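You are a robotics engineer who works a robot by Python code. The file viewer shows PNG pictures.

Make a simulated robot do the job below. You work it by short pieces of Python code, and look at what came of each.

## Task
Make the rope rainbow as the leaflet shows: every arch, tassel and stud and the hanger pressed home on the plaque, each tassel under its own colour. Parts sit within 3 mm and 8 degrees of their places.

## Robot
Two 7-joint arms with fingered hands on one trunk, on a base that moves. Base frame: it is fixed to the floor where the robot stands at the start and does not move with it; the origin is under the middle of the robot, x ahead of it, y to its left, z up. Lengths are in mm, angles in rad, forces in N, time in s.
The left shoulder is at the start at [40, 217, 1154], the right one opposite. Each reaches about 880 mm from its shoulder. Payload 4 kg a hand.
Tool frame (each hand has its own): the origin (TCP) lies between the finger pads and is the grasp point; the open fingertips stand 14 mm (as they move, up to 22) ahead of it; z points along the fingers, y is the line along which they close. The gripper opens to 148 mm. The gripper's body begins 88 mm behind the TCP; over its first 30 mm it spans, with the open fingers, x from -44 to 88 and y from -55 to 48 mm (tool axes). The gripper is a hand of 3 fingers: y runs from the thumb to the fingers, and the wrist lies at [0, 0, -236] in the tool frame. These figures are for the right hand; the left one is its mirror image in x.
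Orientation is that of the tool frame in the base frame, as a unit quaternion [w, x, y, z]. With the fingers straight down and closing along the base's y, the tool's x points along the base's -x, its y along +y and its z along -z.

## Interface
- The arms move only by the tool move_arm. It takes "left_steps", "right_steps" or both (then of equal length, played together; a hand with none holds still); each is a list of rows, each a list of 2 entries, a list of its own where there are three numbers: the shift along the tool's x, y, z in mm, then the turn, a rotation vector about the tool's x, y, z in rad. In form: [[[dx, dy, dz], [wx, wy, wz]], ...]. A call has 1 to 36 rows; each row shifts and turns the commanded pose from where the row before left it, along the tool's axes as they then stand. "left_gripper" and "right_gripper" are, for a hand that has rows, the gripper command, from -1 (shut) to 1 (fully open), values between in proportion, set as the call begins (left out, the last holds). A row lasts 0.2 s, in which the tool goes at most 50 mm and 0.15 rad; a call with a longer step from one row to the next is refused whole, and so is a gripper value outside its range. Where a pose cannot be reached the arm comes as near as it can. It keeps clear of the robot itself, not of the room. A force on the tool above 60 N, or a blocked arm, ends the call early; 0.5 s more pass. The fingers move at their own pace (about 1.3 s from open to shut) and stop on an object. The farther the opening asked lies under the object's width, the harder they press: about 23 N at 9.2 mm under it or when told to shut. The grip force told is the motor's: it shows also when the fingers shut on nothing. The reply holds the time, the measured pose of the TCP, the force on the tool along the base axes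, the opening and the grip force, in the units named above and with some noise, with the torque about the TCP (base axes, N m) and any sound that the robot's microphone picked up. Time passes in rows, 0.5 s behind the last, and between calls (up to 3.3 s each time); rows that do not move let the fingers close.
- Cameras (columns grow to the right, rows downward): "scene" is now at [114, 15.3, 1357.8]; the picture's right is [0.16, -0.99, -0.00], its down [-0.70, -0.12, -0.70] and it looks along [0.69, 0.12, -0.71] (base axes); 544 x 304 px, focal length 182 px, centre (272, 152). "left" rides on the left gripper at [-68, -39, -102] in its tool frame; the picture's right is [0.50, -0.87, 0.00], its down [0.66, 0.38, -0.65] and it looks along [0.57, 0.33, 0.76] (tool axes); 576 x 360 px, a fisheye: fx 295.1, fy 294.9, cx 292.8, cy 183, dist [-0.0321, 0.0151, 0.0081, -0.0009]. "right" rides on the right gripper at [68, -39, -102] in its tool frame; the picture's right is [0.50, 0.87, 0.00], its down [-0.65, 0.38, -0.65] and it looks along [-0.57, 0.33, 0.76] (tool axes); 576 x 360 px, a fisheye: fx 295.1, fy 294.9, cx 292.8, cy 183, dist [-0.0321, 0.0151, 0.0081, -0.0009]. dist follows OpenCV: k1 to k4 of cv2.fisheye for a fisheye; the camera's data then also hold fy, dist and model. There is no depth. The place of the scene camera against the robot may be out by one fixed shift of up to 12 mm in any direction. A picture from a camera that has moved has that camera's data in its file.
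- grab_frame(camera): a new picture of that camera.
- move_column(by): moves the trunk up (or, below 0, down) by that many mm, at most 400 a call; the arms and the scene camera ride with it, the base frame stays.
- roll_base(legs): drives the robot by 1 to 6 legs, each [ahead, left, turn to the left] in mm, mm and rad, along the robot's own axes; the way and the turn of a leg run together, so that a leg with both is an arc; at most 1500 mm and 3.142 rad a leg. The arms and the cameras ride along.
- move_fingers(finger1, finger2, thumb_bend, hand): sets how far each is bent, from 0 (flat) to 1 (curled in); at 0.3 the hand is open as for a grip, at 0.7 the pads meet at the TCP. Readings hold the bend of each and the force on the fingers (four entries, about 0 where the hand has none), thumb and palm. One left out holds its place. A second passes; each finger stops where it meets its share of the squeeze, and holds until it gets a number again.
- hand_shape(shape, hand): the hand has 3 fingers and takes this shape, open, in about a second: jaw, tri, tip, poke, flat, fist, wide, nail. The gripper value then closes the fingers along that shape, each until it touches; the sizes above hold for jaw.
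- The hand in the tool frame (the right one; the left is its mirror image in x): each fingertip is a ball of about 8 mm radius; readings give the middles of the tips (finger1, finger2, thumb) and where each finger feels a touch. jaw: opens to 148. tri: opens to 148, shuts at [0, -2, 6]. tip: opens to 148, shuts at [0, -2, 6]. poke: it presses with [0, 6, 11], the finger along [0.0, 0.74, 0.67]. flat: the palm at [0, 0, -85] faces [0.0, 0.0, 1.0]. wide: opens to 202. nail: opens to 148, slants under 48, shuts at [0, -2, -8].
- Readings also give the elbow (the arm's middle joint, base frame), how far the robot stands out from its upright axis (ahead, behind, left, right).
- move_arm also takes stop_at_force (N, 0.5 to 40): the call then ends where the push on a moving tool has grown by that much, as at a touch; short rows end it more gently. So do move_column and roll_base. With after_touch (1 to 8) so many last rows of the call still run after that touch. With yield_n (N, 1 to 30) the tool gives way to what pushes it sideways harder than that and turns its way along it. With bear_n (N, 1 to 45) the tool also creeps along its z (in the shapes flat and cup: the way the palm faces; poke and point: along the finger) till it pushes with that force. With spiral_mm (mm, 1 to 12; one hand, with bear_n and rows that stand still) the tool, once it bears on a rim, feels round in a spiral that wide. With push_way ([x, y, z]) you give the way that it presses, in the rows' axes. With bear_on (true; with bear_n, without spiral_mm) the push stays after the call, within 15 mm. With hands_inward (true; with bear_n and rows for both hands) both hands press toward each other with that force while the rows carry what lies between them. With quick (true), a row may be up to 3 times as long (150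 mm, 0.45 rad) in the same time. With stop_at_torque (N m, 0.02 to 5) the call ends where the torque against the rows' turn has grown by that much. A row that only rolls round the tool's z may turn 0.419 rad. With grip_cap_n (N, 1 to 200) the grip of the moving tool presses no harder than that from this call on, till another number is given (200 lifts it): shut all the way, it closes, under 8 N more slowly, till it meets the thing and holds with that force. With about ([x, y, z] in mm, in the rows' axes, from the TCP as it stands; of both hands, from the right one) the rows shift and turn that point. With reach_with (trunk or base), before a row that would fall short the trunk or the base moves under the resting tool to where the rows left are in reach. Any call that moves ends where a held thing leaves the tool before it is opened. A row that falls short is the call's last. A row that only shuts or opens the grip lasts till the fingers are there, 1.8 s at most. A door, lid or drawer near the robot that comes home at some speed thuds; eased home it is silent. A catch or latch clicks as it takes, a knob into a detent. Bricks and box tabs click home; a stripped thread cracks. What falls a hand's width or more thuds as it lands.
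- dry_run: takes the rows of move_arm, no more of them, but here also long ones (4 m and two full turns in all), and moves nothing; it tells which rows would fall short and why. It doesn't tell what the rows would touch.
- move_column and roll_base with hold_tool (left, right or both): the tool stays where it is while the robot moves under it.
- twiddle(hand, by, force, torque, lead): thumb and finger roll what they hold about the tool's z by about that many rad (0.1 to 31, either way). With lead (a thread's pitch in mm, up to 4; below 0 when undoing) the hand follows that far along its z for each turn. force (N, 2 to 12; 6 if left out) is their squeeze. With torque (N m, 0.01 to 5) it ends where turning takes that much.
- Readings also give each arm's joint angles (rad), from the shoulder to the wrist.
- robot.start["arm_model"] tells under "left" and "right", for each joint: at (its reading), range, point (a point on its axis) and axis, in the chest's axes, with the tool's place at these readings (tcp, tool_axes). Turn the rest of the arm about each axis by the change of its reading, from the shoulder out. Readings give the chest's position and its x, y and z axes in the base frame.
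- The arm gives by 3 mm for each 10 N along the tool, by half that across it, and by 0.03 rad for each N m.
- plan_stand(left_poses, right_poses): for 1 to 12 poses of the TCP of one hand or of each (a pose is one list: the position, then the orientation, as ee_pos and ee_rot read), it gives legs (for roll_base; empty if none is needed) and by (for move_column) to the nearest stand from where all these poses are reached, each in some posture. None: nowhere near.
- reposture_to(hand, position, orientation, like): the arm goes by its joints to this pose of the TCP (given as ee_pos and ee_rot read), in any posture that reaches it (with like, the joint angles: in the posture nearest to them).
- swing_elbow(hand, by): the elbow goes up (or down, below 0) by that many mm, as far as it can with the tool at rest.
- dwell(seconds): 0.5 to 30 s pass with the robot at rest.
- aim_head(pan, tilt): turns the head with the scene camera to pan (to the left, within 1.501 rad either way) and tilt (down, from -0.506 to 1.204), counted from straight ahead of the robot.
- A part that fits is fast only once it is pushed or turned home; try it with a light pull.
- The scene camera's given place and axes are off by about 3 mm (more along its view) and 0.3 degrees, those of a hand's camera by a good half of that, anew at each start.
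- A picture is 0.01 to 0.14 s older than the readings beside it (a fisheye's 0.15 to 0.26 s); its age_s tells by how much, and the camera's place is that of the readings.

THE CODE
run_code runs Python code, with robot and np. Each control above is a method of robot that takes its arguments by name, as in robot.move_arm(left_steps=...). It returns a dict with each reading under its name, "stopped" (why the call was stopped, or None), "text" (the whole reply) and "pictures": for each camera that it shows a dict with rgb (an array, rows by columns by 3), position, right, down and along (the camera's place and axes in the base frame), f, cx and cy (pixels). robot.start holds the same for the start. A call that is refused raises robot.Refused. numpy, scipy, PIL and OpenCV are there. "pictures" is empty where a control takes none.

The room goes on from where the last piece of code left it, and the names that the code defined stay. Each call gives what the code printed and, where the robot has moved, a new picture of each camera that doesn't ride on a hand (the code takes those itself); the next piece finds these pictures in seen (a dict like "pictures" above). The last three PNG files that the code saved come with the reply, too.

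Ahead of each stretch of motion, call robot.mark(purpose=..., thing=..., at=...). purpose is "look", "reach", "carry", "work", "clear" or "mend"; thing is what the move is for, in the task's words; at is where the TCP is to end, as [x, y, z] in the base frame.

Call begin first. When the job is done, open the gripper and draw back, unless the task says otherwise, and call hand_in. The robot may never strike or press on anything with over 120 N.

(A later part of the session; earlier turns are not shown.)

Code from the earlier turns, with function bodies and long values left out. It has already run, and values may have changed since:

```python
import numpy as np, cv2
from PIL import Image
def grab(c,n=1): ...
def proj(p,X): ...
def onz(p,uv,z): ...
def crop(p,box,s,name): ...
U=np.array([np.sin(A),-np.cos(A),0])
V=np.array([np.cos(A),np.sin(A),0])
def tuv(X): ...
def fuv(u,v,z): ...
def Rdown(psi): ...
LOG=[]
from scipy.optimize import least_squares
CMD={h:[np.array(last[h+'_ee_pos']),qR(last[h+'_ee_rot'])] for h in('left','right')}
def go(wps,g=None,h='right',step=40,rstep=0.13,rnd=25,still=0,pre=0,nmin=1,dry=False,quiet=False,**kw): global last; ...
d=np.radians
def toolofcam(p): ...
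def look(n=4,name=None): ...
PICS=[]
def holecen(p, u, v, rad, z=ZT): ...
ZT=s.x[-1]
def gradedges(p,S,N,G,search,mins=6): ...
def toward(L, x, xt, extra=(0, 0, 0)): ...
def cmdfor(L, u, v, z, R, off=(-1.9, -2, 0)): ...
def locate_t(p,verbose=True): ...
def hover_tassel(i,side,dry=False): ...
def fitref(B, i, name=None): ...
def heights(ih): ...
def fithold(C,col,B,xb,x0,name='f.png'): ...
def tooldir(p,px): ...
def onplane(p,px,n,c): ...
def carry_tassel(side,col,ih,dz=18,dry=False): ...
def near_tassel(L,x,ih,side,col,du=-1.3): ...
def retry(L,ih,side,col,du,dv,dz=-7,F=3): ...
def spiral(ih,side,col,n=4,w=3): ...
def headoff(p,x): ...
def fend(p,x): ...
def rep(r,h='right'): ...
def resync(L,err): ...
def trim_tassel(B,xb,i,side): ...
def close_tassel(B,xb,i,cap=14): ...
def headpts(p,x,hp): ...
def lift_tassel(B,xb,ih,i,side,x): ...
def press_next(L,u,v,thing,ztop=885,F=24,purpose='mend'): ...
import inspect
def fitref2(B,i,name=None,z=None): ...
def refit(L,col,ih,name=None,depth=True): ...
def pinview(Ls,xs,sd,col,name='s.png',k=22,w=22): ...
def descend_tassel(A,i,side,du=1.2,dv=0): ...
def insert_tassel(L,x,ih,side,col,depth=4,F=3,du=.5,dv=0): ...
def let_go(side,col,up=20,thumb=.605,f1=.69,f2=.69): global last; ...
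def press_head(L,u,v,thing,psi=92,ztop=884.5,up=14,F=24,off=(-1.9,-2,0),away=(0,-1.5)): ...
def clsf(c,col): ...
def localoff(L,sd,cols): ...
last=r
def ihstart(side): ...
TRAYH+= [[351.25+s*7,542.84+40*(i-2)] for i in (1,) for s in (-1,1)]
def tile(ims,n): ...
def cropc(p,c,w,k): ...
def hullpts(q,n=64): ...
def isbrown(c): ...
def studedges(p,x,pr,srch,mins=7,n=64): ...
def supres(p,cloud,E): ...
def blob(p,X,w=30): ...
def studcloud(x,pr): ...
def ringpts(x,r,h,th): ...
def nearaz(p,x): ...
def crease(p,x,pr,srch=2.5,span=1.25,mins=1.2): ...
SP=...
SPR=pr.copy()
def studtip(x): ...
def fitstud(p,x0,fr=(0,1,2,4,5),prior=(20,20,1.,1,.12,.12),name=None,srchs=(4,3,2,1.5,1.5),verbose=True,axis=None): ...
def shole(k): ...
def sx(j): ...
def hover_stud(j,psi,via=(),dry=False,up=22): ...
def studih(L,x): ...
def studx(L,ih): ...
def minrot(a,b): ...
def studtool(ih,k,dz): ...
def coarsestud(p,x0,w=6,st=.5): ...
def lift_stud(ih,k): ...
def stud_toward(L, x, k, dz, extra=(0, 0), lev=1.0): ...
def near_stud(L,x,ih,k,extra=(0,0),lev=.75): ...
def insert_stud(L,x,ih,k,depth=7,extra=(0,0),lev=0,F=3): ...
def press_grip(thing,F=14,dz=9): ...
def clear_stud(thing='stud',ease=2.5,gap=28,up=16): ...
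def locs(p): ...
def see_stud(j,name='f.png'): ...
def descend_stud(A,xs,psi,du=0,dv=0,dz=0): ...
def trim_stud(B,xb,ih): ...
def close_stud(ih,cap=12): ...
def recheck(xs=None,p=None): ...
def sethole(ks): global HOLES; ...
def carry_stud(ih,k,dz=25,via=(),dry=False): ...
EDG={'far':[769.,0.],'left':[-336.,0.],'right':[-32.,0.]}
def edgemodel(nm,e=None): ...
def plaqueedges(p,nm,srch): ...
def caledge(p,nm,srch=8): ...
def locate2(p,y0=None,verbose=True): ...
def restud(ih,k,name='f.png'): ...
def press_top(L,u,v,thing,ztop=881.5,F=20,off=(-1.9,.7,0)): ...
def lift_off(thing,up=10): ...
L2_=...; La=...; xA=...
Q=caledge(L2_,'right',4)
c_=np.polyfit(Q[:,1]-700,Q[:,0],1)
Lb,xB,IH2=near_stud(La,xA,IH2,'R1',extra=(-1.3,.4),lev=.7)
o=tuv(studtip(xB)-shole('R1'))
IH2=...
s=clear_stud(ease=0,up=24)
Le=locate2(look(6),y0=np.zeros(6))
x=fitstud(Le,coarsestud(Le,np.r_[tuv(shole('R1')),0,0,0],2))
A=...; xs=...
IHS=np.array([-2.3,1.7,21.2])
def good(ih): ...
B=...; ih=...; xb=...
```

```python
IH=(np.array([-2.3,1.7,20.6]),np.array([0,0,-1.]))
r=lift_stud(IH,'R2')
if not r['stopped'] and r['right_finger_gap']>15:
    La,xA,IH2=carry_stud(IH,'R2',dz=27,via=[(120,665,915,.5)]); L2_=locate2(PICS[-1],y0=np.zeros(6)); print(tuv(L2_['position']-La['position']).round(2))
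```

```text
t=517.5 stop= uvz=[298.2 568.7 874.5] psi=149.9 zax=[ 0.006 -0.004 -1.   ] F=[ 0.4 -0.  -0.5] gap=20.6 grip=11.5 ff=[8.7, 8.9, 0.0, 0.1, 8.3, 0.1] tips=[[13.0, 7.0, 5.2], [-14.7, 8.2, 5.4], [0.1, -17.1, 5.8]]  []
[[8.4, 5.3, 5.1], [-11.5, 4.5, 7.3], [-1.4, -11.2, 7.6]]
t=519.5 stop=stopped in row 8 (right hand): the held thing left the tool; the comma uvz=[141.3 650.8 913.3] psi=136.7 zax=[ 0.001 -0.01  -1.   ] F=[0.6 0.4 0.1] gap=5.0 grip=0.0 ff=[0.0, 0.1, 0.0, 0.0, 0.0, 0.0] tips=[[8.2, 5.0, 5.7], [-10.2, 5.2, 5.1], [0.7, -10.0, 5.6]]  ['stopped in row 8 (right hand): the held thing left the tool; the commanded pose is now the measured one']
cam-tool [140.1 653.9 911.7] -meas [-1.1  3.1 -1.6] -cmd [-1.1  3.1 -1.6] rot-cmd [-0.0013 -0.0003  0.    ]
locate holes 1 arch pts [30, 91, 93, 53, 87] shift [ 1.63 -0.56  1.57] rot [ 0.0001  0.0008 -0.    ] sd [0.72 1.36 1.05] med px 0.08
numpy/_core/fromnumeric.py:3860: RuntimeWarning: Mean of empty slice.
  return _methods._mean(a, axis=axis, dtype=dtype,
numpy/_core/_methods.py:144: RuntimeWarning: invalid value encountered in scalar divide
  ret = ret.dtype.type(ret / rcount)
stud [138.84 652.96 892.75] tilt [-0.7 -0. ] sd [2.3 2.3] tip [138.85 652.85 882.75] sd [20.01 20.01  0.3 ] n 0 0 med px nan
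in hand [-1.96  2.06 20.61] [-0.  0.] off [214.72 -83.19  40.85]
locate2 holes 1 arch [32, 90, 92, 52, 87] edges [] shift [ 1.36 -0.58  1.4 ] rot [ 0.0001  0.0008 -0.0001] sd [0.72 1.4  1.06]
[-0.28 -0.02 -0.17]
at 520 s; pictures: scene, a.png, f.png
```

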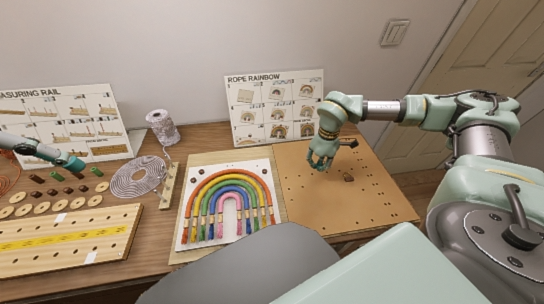

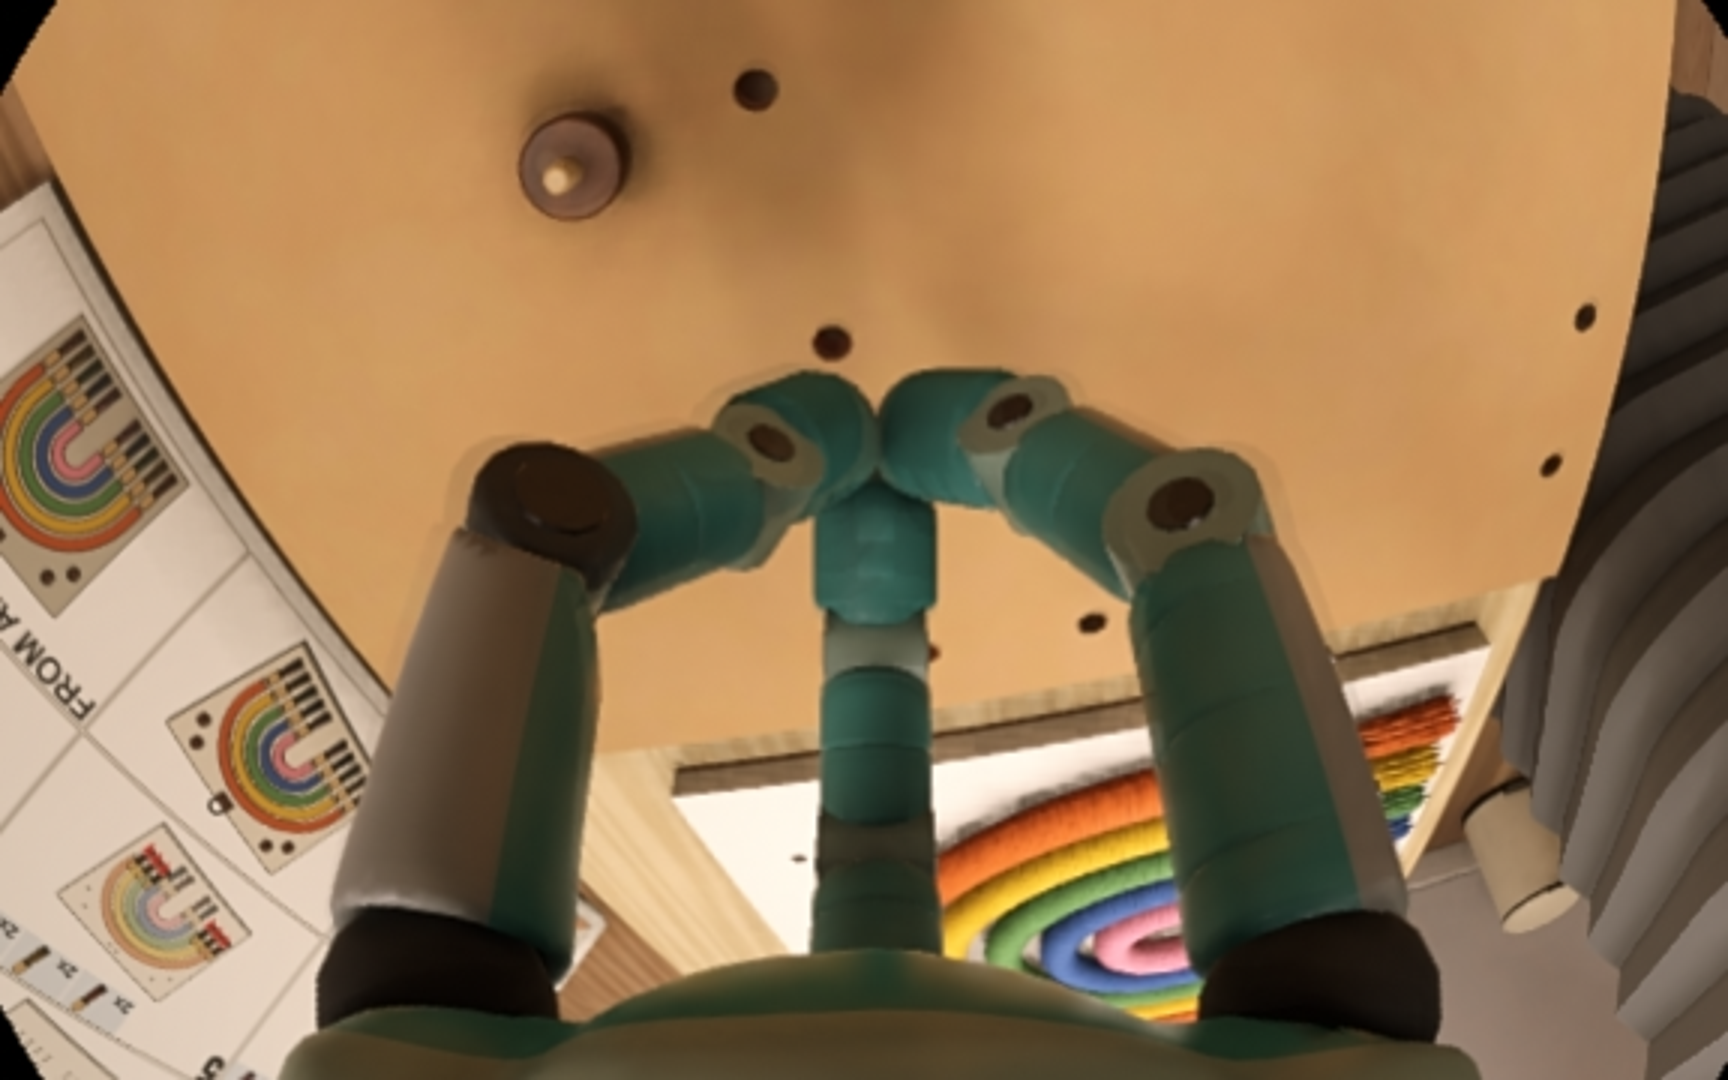

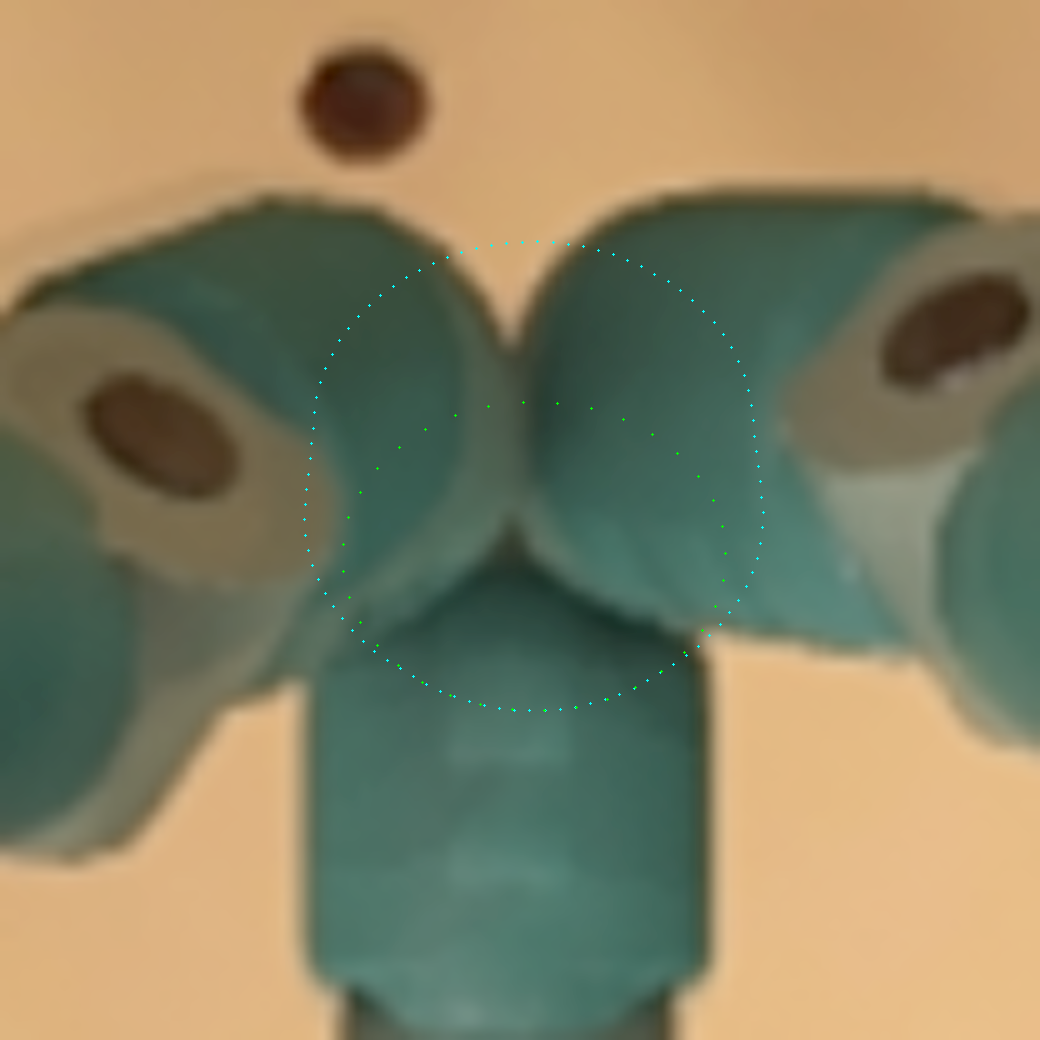

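```python
print([l for l in last['text'].split('\n') if 'heard' in l or 'stopped' in l]); print(last['right_joints'] if 'right_joints' in last else [k for k in last if 'joint' in k])
TRAYH+=[[28.8,570.8],[28.8,615.9],[78.5,615.5],[295.07,567.85]]
A=look(10); A=locate_t(A)
c=np.array([573,166])/3-.5; print(tuv(onz(A,c,ZT+12.5)[0]).round(1),tuv(onz(A,np.array([559,179])/3-.5,ZT+22.5)[0]).round(1))
im,f=cropc(A,c,30,16); Image.fromarray(im).save('f.png')
S=grab('scene',6); crop(S,(270,130,400,230),10,'s.png')
```

```text
['stopped in row 8 (right hand): the held thing left the tool; the commanded pose is now the measured one']
['left_joint angles', 'right_joint angles', "right joints allow a turn about the tool's z of"]
cam-tool [140.1 653.9 911.7] -meas [-1.1  3.1 -1.6] -cmd [-1.1  3.1 -1.6] rot-cmd [-0.0013 -0.0003  0.    ]
tray holes 5 shift [ 0.22 -2.46  1.02] sd [0.4  0.46 0.45] rms px 0.97
[189.1 699.5 851.1] [189.3 699.  861.1]
at 520 s; pictures: f.png, s.png
```

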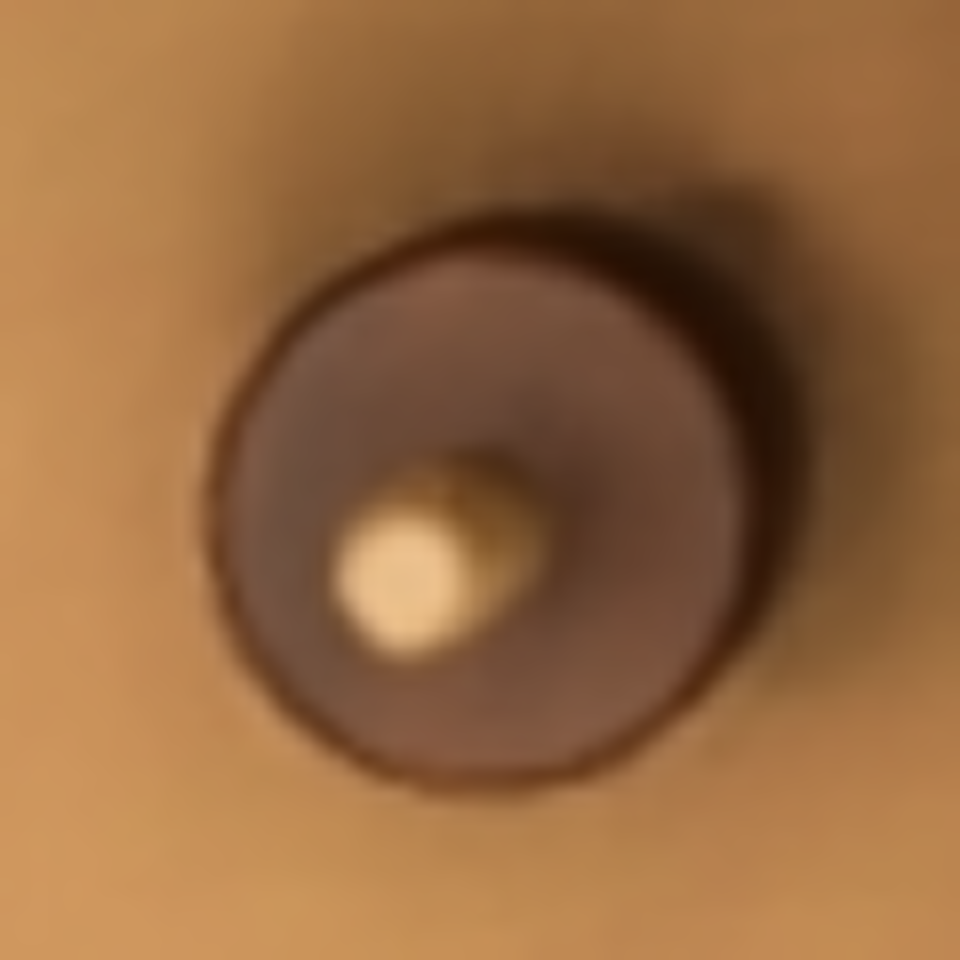

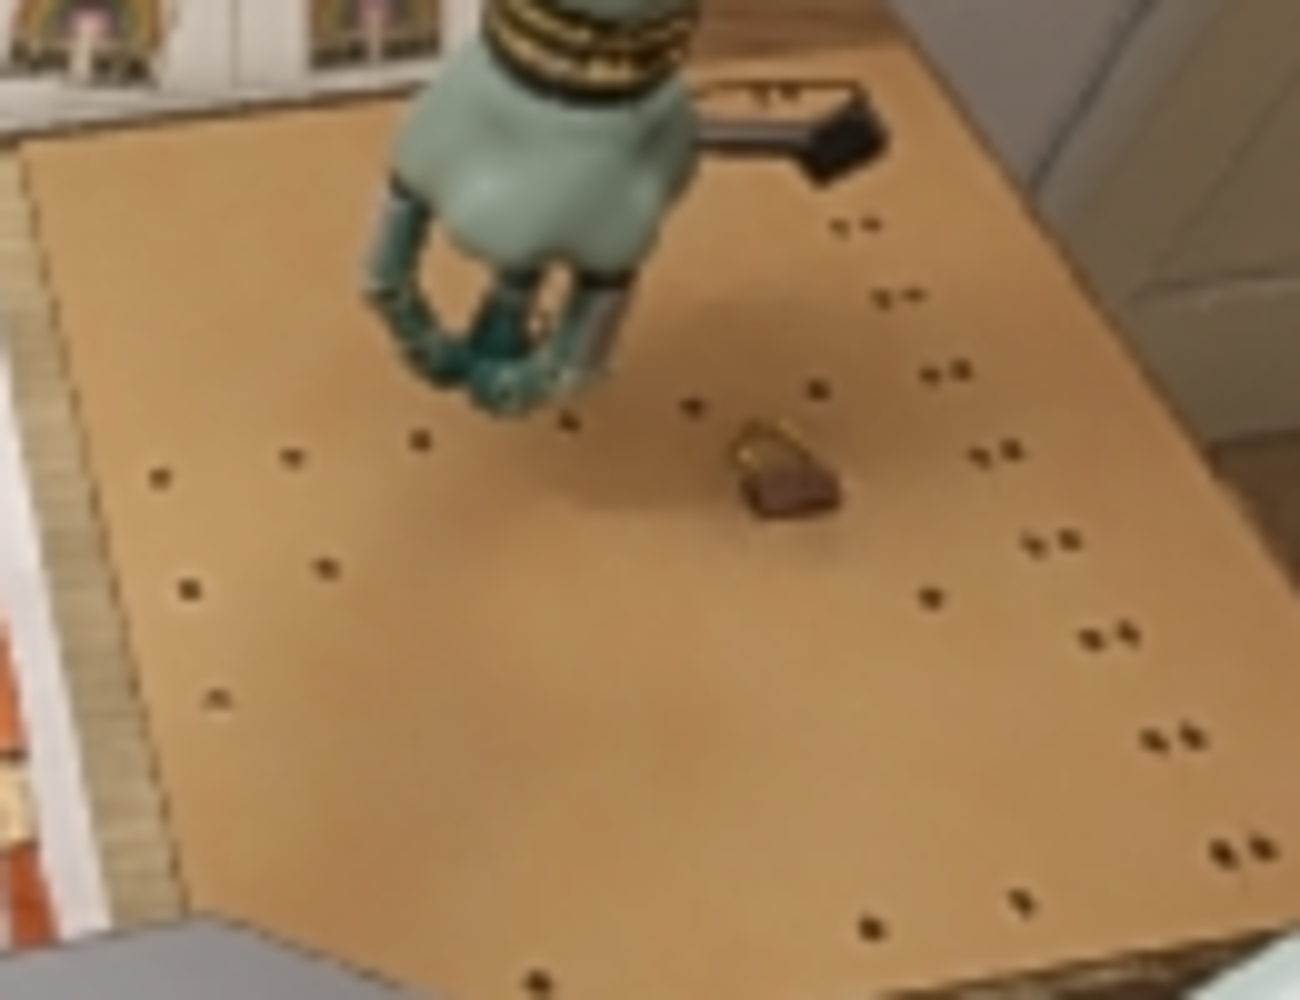

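```python
import inspect
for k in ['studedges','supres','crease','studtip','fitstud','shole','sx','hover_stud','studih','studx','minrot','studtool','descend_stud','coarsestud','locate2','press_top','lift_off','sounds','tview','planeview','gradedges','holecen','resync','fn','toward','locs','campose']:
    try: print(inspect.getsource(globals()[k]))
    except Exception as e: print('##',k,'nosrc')
print(SPR,IHS,TRAYH,SP,ZT)
p=look(8,'a.png'); s=grab('scene',4); crop(s,(0,0,544,304),3,'s.png')
```

```text
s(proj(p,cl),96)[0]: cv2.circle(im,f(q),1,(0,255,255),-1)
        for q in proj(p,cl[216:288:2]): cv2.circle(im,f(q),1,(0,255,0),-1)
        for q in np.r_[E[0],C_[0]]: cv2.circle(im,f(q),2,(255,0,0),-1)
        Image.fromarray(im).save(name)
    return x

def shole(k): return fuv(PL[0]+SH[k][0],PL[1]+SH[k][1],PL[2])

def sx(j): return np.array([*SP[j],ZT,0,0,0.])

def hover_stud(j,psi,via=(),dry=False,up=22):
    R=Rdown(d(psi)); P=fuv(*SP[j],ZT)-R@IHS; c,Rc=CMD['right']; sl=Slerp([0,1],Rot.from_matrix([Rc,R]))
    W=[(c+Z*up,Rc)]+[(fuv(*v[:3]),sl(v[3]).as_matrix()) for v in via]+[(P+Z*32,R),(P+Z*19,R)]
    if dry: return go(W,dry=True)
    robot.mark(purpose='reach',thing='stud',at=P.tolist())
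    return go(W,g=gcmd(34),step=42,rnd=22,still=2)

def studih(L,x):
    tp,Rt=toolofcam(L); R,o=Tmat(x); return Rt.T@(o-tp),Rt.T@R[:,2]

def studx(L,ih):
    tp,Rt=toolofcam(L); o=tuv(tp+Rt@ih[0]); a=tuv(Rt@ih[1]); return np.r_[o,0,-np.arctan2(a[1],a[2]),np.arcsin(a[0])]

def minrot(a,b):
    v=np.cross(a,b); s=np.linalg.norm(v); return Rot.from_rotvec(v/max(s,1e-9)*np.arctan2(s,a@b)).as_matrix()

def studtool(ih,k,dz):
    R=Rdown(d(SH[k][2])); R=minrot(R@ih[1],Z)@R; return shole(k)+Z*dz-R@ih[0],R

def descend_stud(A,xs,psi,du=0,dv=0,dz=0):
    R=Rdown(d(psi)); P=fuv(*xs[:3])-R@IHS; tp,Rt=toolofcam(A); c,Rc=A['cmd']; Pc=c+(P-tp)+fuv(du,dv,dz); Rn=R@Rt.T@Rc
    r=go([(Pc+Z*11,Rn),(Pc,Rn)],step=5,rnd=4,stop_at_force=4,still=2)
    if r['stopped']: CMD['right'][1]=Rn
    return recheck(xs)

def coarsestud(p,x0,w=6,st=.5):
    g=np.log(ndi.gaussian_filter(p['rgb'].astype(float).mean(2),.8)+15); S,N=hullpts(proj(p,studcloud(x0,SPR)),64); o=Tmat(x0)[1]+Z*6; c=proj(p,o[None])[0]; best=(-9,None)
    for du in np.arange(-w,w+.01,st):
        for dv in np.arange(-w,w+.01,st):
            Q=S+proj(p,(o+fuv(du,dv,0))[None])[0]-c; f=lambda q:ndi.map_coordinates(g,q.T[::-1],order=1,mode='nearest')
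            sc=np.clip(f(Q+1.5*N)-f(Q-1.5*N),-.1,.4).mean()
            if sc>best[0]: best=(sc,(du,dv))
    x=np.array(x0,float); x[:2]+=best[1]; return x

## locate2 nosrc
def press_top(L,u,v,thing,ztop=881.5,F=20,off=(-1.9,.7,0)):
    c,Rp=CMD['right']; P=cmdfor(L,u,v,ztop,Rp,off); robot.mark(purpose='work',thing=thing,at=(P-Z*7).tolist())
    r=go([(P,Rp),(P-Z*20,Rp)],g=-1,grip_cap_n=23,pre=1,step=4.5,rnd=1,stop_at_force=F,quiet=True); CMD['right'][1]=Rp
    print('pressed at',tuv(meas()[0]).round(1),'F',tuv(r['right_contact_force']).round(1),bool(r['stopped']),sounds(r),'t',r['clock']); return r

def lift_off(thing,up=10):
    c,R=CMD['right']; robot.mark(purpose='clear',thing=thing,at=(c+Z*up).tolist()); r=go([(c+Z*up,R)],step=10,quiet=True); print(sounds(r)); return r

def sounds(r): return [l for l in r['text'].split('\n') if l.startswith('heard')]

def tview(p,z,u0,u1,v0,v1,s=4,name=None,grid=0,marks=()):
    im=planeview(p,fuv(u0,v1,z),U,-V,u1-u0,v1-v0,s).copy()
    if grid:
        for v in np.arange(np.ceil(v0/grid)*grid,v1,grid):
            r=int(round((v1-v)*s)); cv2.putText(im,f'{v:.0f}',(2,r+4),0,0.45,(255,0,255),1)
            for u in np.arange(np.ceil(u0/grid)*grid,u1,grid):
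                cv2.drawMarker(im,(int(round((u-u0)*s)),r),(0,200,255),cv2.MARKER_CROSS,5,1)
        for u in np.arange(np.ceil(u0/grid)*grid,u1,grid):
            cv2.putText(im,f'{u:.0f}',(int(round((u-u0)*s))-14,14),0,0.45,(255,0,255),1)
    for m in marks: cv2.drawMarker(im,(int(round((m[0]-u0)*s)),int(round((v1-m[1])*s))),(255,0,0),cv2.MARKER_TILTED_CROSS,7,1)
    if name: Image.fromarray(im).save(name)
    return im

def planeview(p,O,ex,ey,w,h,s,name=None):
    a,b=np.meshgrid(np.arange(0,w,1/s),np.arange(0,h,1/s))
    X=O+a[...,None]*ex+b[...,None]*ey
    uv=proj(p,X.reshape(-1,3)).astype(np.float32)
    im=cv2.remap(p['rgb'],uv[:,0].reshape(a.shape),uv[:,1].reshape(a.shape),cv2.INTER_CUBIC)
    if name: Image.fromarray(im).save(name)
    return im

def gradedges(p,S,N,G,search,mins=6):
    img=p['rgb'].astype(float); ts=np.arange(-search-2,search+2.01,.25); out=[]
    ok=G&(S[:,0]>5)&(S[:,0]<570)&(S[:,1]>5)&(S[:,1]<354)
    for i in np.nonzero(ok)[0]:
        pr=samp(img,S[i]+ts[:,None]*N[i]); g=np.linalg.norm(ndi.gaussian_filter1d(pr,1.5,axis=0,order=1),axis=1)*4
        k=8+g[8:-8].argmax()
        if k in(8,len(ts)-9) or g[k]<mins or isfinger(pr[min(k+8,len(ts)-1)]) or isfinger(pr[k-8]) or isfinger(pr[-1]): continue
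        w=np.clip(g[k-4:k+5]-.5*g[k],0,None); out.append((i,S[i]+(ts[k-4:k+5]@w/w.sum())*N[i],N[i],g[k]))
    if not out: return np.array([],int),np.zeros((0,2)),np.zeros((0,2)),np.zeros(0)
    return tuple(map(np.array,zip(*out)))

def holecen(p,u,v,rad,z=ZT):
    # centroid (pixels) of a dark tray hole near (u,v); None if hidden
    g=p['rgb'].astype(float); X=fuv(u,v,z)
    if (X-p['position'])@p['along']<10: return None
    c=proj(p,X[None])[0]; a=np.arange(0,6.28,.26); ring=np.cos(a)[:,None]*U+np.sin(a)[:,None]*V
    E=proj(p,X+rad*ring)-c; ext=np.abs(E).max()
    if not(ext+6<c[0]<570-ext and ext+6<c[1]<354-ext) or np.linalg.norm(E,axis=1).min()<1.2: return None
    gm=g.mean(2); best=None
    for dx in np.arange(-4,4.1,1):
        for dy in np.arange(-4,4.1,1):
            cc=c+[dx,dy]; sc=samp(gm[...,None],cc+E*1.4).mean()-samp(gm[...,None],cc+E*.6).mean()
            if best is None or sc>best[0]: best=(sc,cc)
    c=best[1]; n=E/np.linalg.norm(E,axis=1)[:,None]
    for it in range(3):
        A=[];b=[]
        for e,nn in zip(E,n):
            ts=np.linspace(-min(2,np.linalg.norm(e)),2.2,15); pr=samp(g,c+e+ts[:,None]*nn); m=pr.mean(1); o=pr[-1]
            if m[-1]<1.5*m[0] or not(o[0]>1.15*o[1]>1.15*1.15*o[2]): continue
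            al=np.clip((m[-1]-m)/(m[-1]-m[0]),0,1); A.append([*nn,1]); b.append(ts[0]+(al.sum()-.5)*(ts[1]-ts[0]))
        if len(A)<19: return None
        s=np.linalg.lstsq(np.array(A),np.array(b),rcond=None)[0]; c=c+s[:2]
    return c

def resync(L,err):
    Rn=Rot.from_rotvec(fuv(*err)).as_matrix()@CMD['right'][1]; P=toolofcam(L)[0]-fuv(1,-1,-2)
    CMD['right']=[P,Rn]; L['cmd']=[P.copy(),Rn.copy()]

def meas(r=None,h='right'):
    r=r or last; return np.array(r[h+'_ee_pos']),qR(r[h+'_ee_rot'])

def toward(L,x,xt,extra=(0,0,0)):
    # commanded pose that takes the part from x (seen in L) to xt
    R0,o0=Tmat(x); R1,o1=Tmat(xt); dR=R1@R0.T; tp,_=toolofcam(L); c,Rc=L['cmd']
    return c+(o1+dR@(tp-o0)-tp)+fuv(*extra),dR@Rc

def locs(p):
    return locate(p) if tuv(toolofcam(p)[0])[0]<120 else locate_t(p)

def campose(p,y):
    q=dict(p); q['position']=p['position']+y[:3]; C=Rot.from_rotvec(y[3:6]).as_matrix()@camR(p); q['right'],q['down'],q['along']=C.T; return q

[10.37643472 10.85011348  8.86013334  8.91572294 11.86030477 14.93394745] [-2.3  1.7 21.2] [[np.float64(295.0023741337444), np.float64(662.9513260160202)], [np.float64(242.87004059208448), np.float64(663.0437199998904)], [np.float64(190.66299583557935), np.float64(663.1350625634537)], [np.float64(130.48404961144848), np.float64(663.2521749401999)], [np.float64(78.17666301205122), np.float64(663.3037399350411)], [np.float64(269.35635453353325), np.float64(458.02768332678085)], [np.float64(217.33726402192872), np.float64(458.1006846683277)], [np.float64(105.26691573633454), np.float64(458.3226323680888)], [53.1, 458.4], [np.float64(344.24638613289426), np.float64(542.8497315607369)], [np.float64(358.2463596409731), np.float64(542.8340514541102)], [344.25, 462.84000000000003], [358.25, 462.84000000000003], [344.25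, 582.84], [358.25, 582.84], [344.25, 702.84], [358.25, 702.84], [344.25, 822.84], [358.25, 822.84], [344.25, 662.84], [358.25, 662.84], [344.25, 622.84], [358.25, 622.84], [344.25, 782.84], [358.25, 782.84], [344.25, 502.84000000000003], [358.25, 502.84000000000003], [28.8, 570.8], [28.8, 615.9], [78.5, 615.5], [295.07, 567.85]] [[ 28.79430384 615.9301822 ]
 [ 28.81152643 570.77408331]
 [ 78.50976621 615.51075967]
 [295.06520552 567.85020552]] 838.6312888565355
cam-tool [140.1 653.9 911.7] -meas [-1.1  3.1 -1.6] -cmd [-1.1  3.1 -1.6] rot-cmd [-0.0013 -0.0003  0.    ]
at 520 s; pictures: a.png, s.png
```

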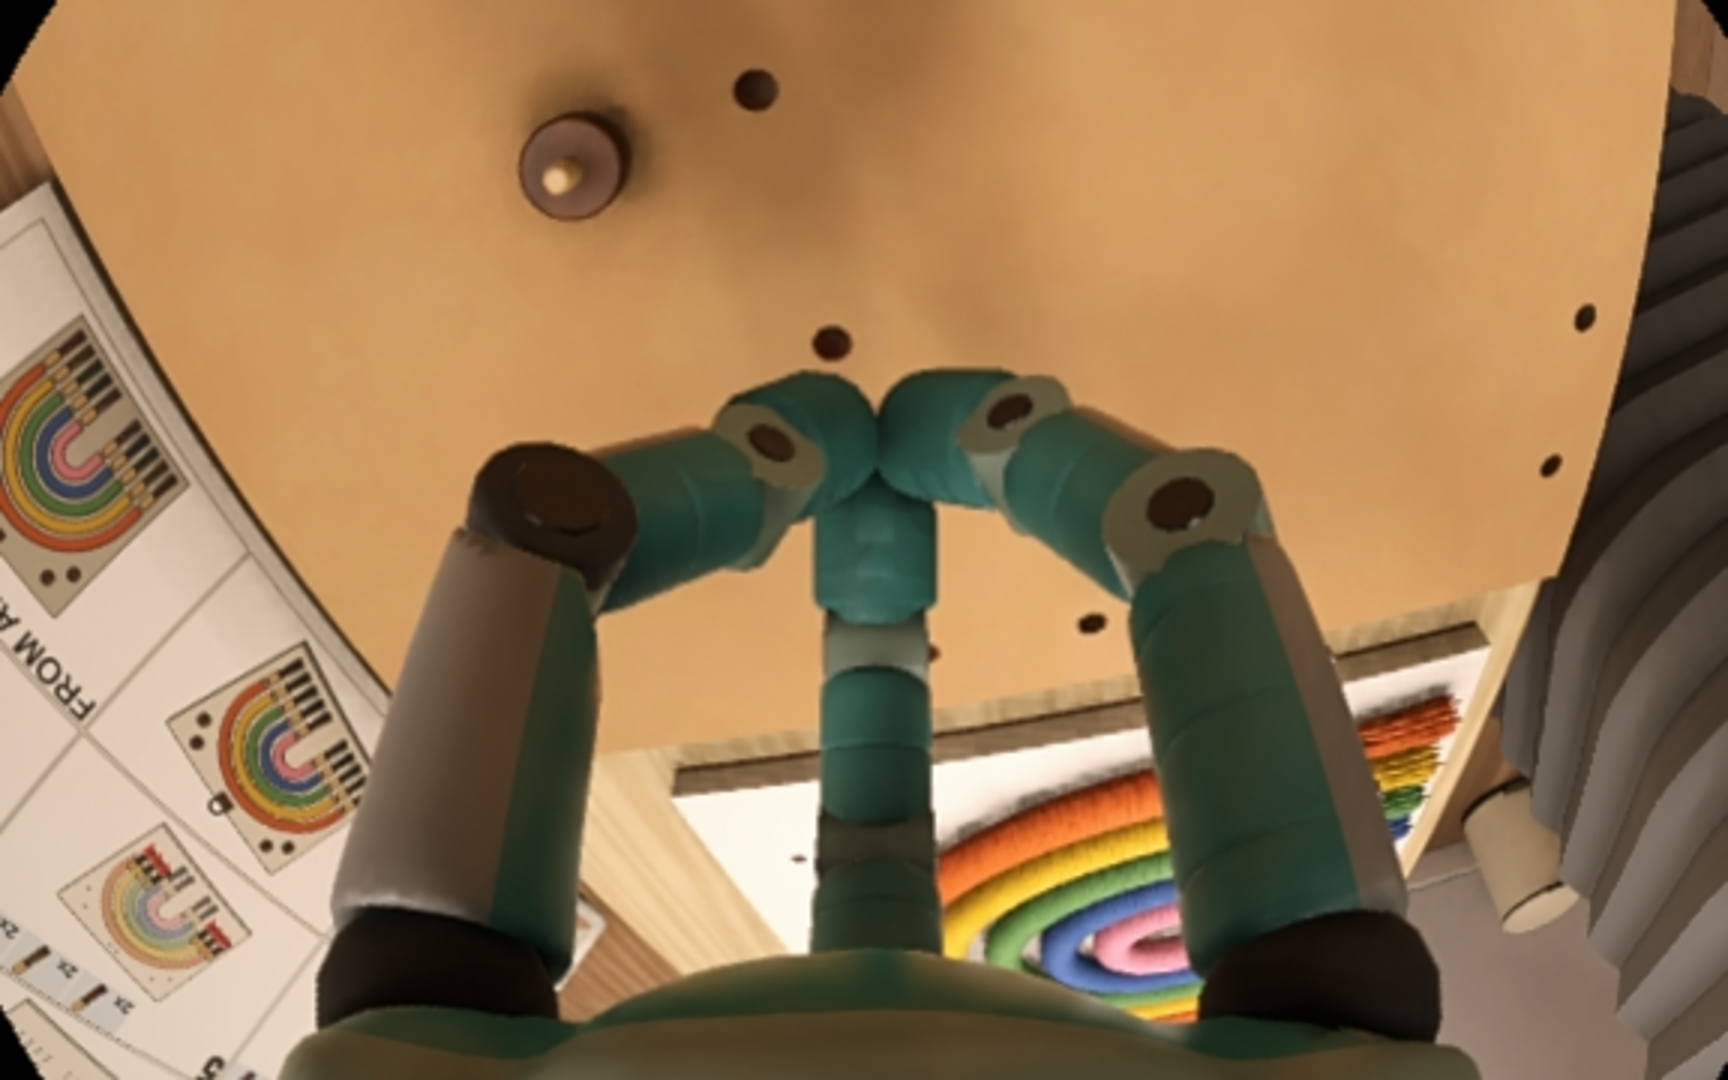

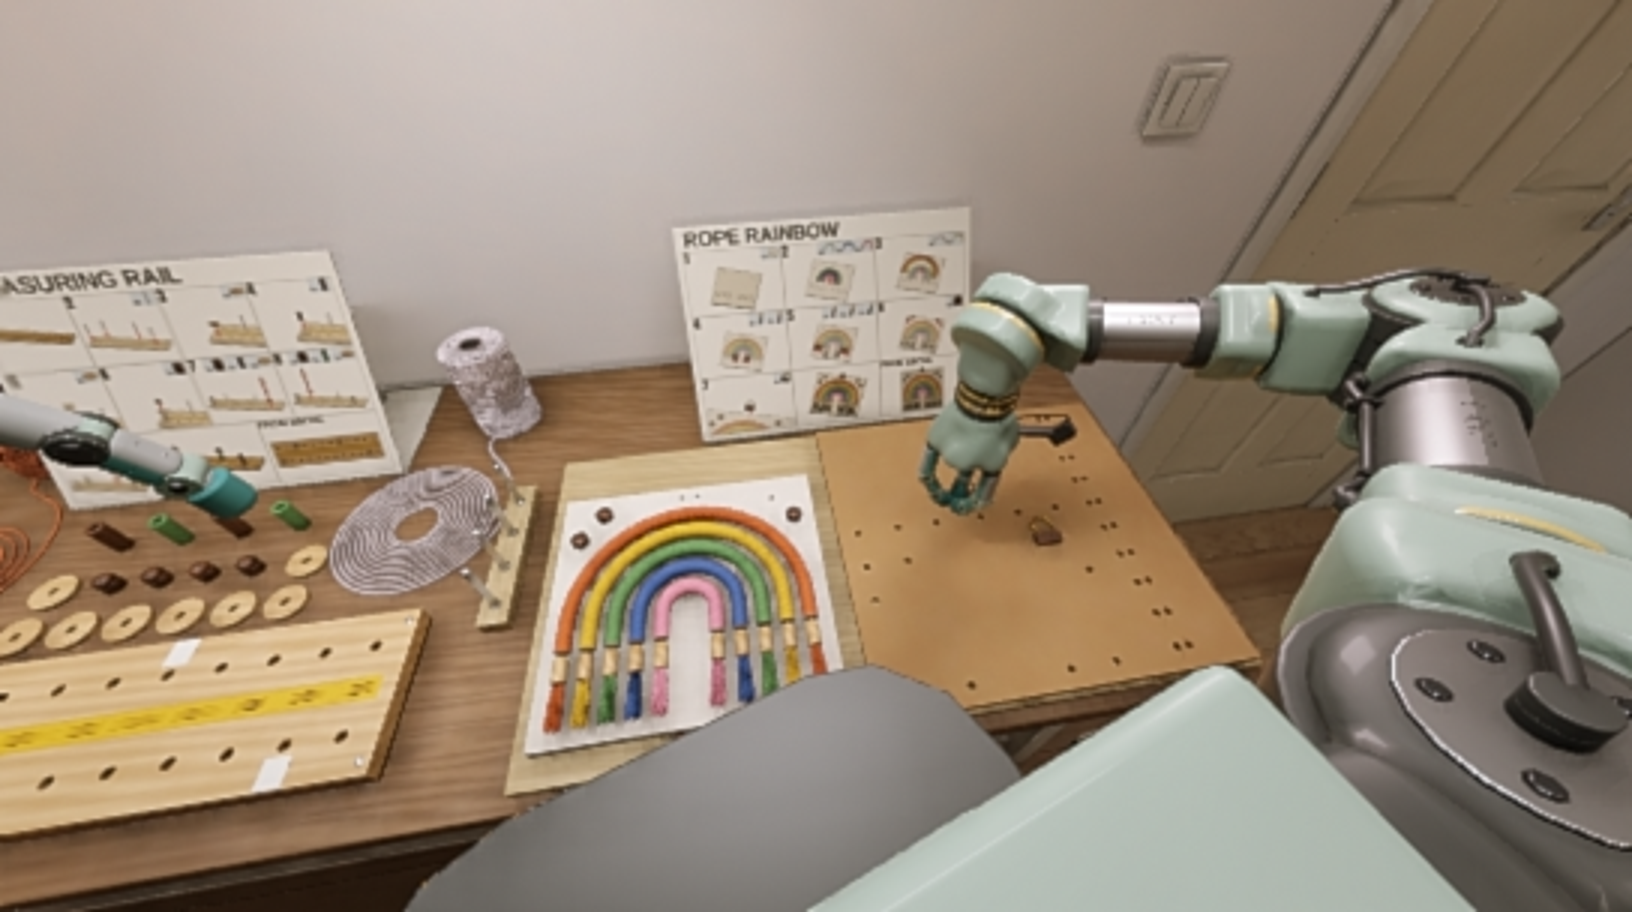

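```python
A=locate_t(p)
for h in [(190.66,663.14),(130.48,663.25)]:
    for q,nm in ((p,'raw'),(A,'loc')):
        c=holecen(q,h[0],h[1],4.4); print(nm,h,None if c is None else tuv(onz(q,c,ZT)[0]).round(2))
def invfit(q,u,v,name=None,zf=False):
    x=np.array([u,v,ZT+12.2]); th=np.linspace(0,2*np.pi,60,endpoint=False); ring=np.cos(th)[:,None]*U+np.sin(th)[:,None]*V
    for sr in (4,2.5,1.5):
        cl=lambda x:studcloud([x[0],x[1],x[2],0,np.pi,0],SPR*[1,1,1,1,1,0]+[0,0,0,0,0,12.2])
        S,N=hullpts(proj(q,cl(x)),64); i,E,Nn,g=gradedges(q,S,N,np.ones(64,bool),sr)
        def rs(y):
            Pq=proj(q,cl(y)); return np.r_[((Pq@Nn.T).max(0)-(E*Nn).sum(1))/.25,(y[2]-ZT-12.2)/(1.5 if zf else .01)]
        s=least_squares(rs,x,loss='soft_l1'); x=s.x
    print('inv stud',x.round(2),'n',len(i),'rms',(np.sqrt(np.mean(s.fun[:-1]**2))*.25).round(2))
    if name:
        im,f=cropc(q,proj(q,fuv(*x)[None])[0],40,10)
        for e in hullpts(proj(q,cl(x)),96)[0]: cv2.circle(im,f(e),1,(0,255,255),-1)
        for e in proj(q,fuv(x[0],x[1],x[2]+10)+2.0*ring): cv2.circle(im,f(e),1,(0,255,0),-1)
        for e in proj(q,fuv(x[0],x[1],x[2])+2.5*ring): cv2.circle(im,f(e),1,(255,0,0),-1)
        Image.fromarray(im).save(name)
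    return x
xi=invfit(A,189.2,699.3,'f.png'); xr=invfit(p,189.2,699.3); invfit(p,189.2,699.3,zf=True)
T=np.array([[*r['right_bend'],*np.array(r['right_fingertips'])[:,2]] for r in LOG if 'right_bend' in r])
for b in (.3,.4,.5,.55,.6,.63,.66,.69):
    m=abs(T[:,0]-b)<.016
    if m.any(): print(b,m.sum(),T[m,3].mean().round(1))
```

```text
tray holes 5 shift [ 0.21 -2.46  1.02] sd [0.4  0.46 0.45] rms px 0.97
raw (190.66, 663.14) [190.33 665.72 838.63]
loc (190.66, 663.14) [190.65 663.15 838.63]
raw (130.48, 663.25) [130.87 665.79 838.63]
loc (130.48, 663.25) [130.92 663.17 838.63]
inv stud [188.12 701.15 850.83] n 63 rms 0.33
inv stud [188.41 702.63 850.83] n 31 rms 0.37
inv stud [188.56 701.64 847.87] n 29 rms 0.8
0.6 52 6.0
0.63 14 6.0
0.66 26 5.2
0.69 56 5.1
at 520 s; pictures: f.png
```

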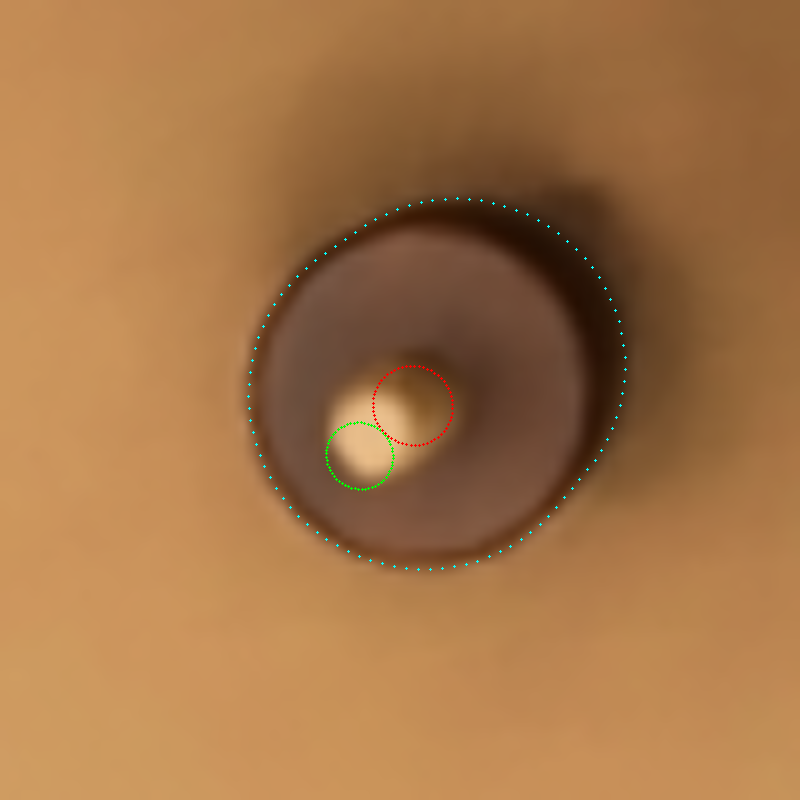

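```python
S0=np.array([188.5,700.3]); H0=np.array([190.65,663.15]); e2=(H0-S0)/np.linalg.norm(H0-S0); EF=fuv(*e2,0)
robot.mark(purpose='mend',thing='stud',at=(fuv(*S0,ZT+28)-EF*5).tolist())
r=robot.move_fingers(finger1=0.3,finger2=0.70,thumb_bend=0.70,hand='right'); last=r; LOG.append(r); rep(r); print(r['right_bend'])
VOFF=np.array([-1.9,1.2,6.])
def vgeom(r=None):
    t=np.array((r or last)['right_fingertips'])+VOFF; m=(t[1]+t[2])/2; a=t[1]-t[2]; n=np.array([a[1],-a[0],0]); n/=np.linalg.norm(n); n*=np.sign(n[0])
    return m,n,np.linalg.norm(a)
m,n,sep=vgeom(); print(m,n,sep)
```

```text
t=521.2 stop= uvz=[140.  651.9 912.6] psi=136.8 zax=[ 0.004 -0.014 -1.   ] F=[-0.4 -0.1  0.1] gap=31.2 grip=0.1 ff=[0.0, 0.1, 0.1, 0.0, 0.0, 0.0] tips=[[34.7, 20.6, 14.2], [-7.1, 4.7, 5.9], [0.4, -7.7, 5.6]]  []
[0.5, 0.69, 0.7]
[-5.25 -0.3  11.75] [0.85566092 0.51753685 0.        ] 14.494826663330612
at 521 s; pictures: scene
```

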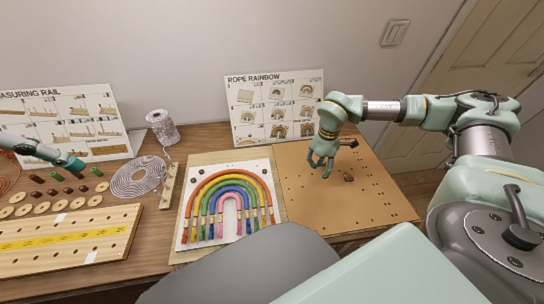

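```python
RV=Rdown(d(124.5))
def vcmd(L,X,R=None):
    # commanded pose that puts the middle between the two balls at X
    R=RV if R is None else R; tp,Rt=toolofcam(L); c,Rc=L['cmd']; return c+(X-R@vgeom()[0]-tp),R@Rt.T@Rc
P,R=vcmd(A,fuv(*S0,ZT+42)-EF*11.5)
c,Rc=CMD['right']
r=go([(np.r_[P[:2],c[2]-4],R),(P,R)],step=18,rnd=12,still=2); print(r['right_bend'])
B0=look(8,'a.png'); B=locate_t(B0)
xi=invfit(B,*S0,'f.png')
tp,Rt=toolofcam(B); print('V mid',tuv(tp+Rt@vgeom()[0]).round(2),'dir',tuv(Rt@vgeom()[1]).round(3))
```

```text
t=523.2 stop= uvz=[189.6 708.7 891.4] psi=124.7 zax=[ 0.002  0.002 -1.   ] F=[-0.6  0.1 -0.7] gap=71.1 grip=0.1 ff=[0.0, 0.0, 0.0, 0.1, 0.0, 0.0] tips=[[70.1, 41.2, 5.7], [-7.1, 4.7, 5.9], [0.4, -7.7, 5.6]]  []
[0.3, 0.69, 0.7]
cam-tool [189.5 709.3 892.5] -meas [-0.1  0.6  1.1] -cmd [-1.8  2.5 -0.6] rot-cmd [ 0.0019 -0.0028  0.003 ]
tray holes 3 shift [-0.34 -1.75  1.43] sd [0.32 0.27 0.53] rms px 0.07
inv stud [186.97 701.33 850.83] n 61 rms 0.36
V mid [186.48 712.19 882.19] dir [ 0.059 -0.998 -0.005]
at 523 s; pictures: scene, a.png, f.png
```

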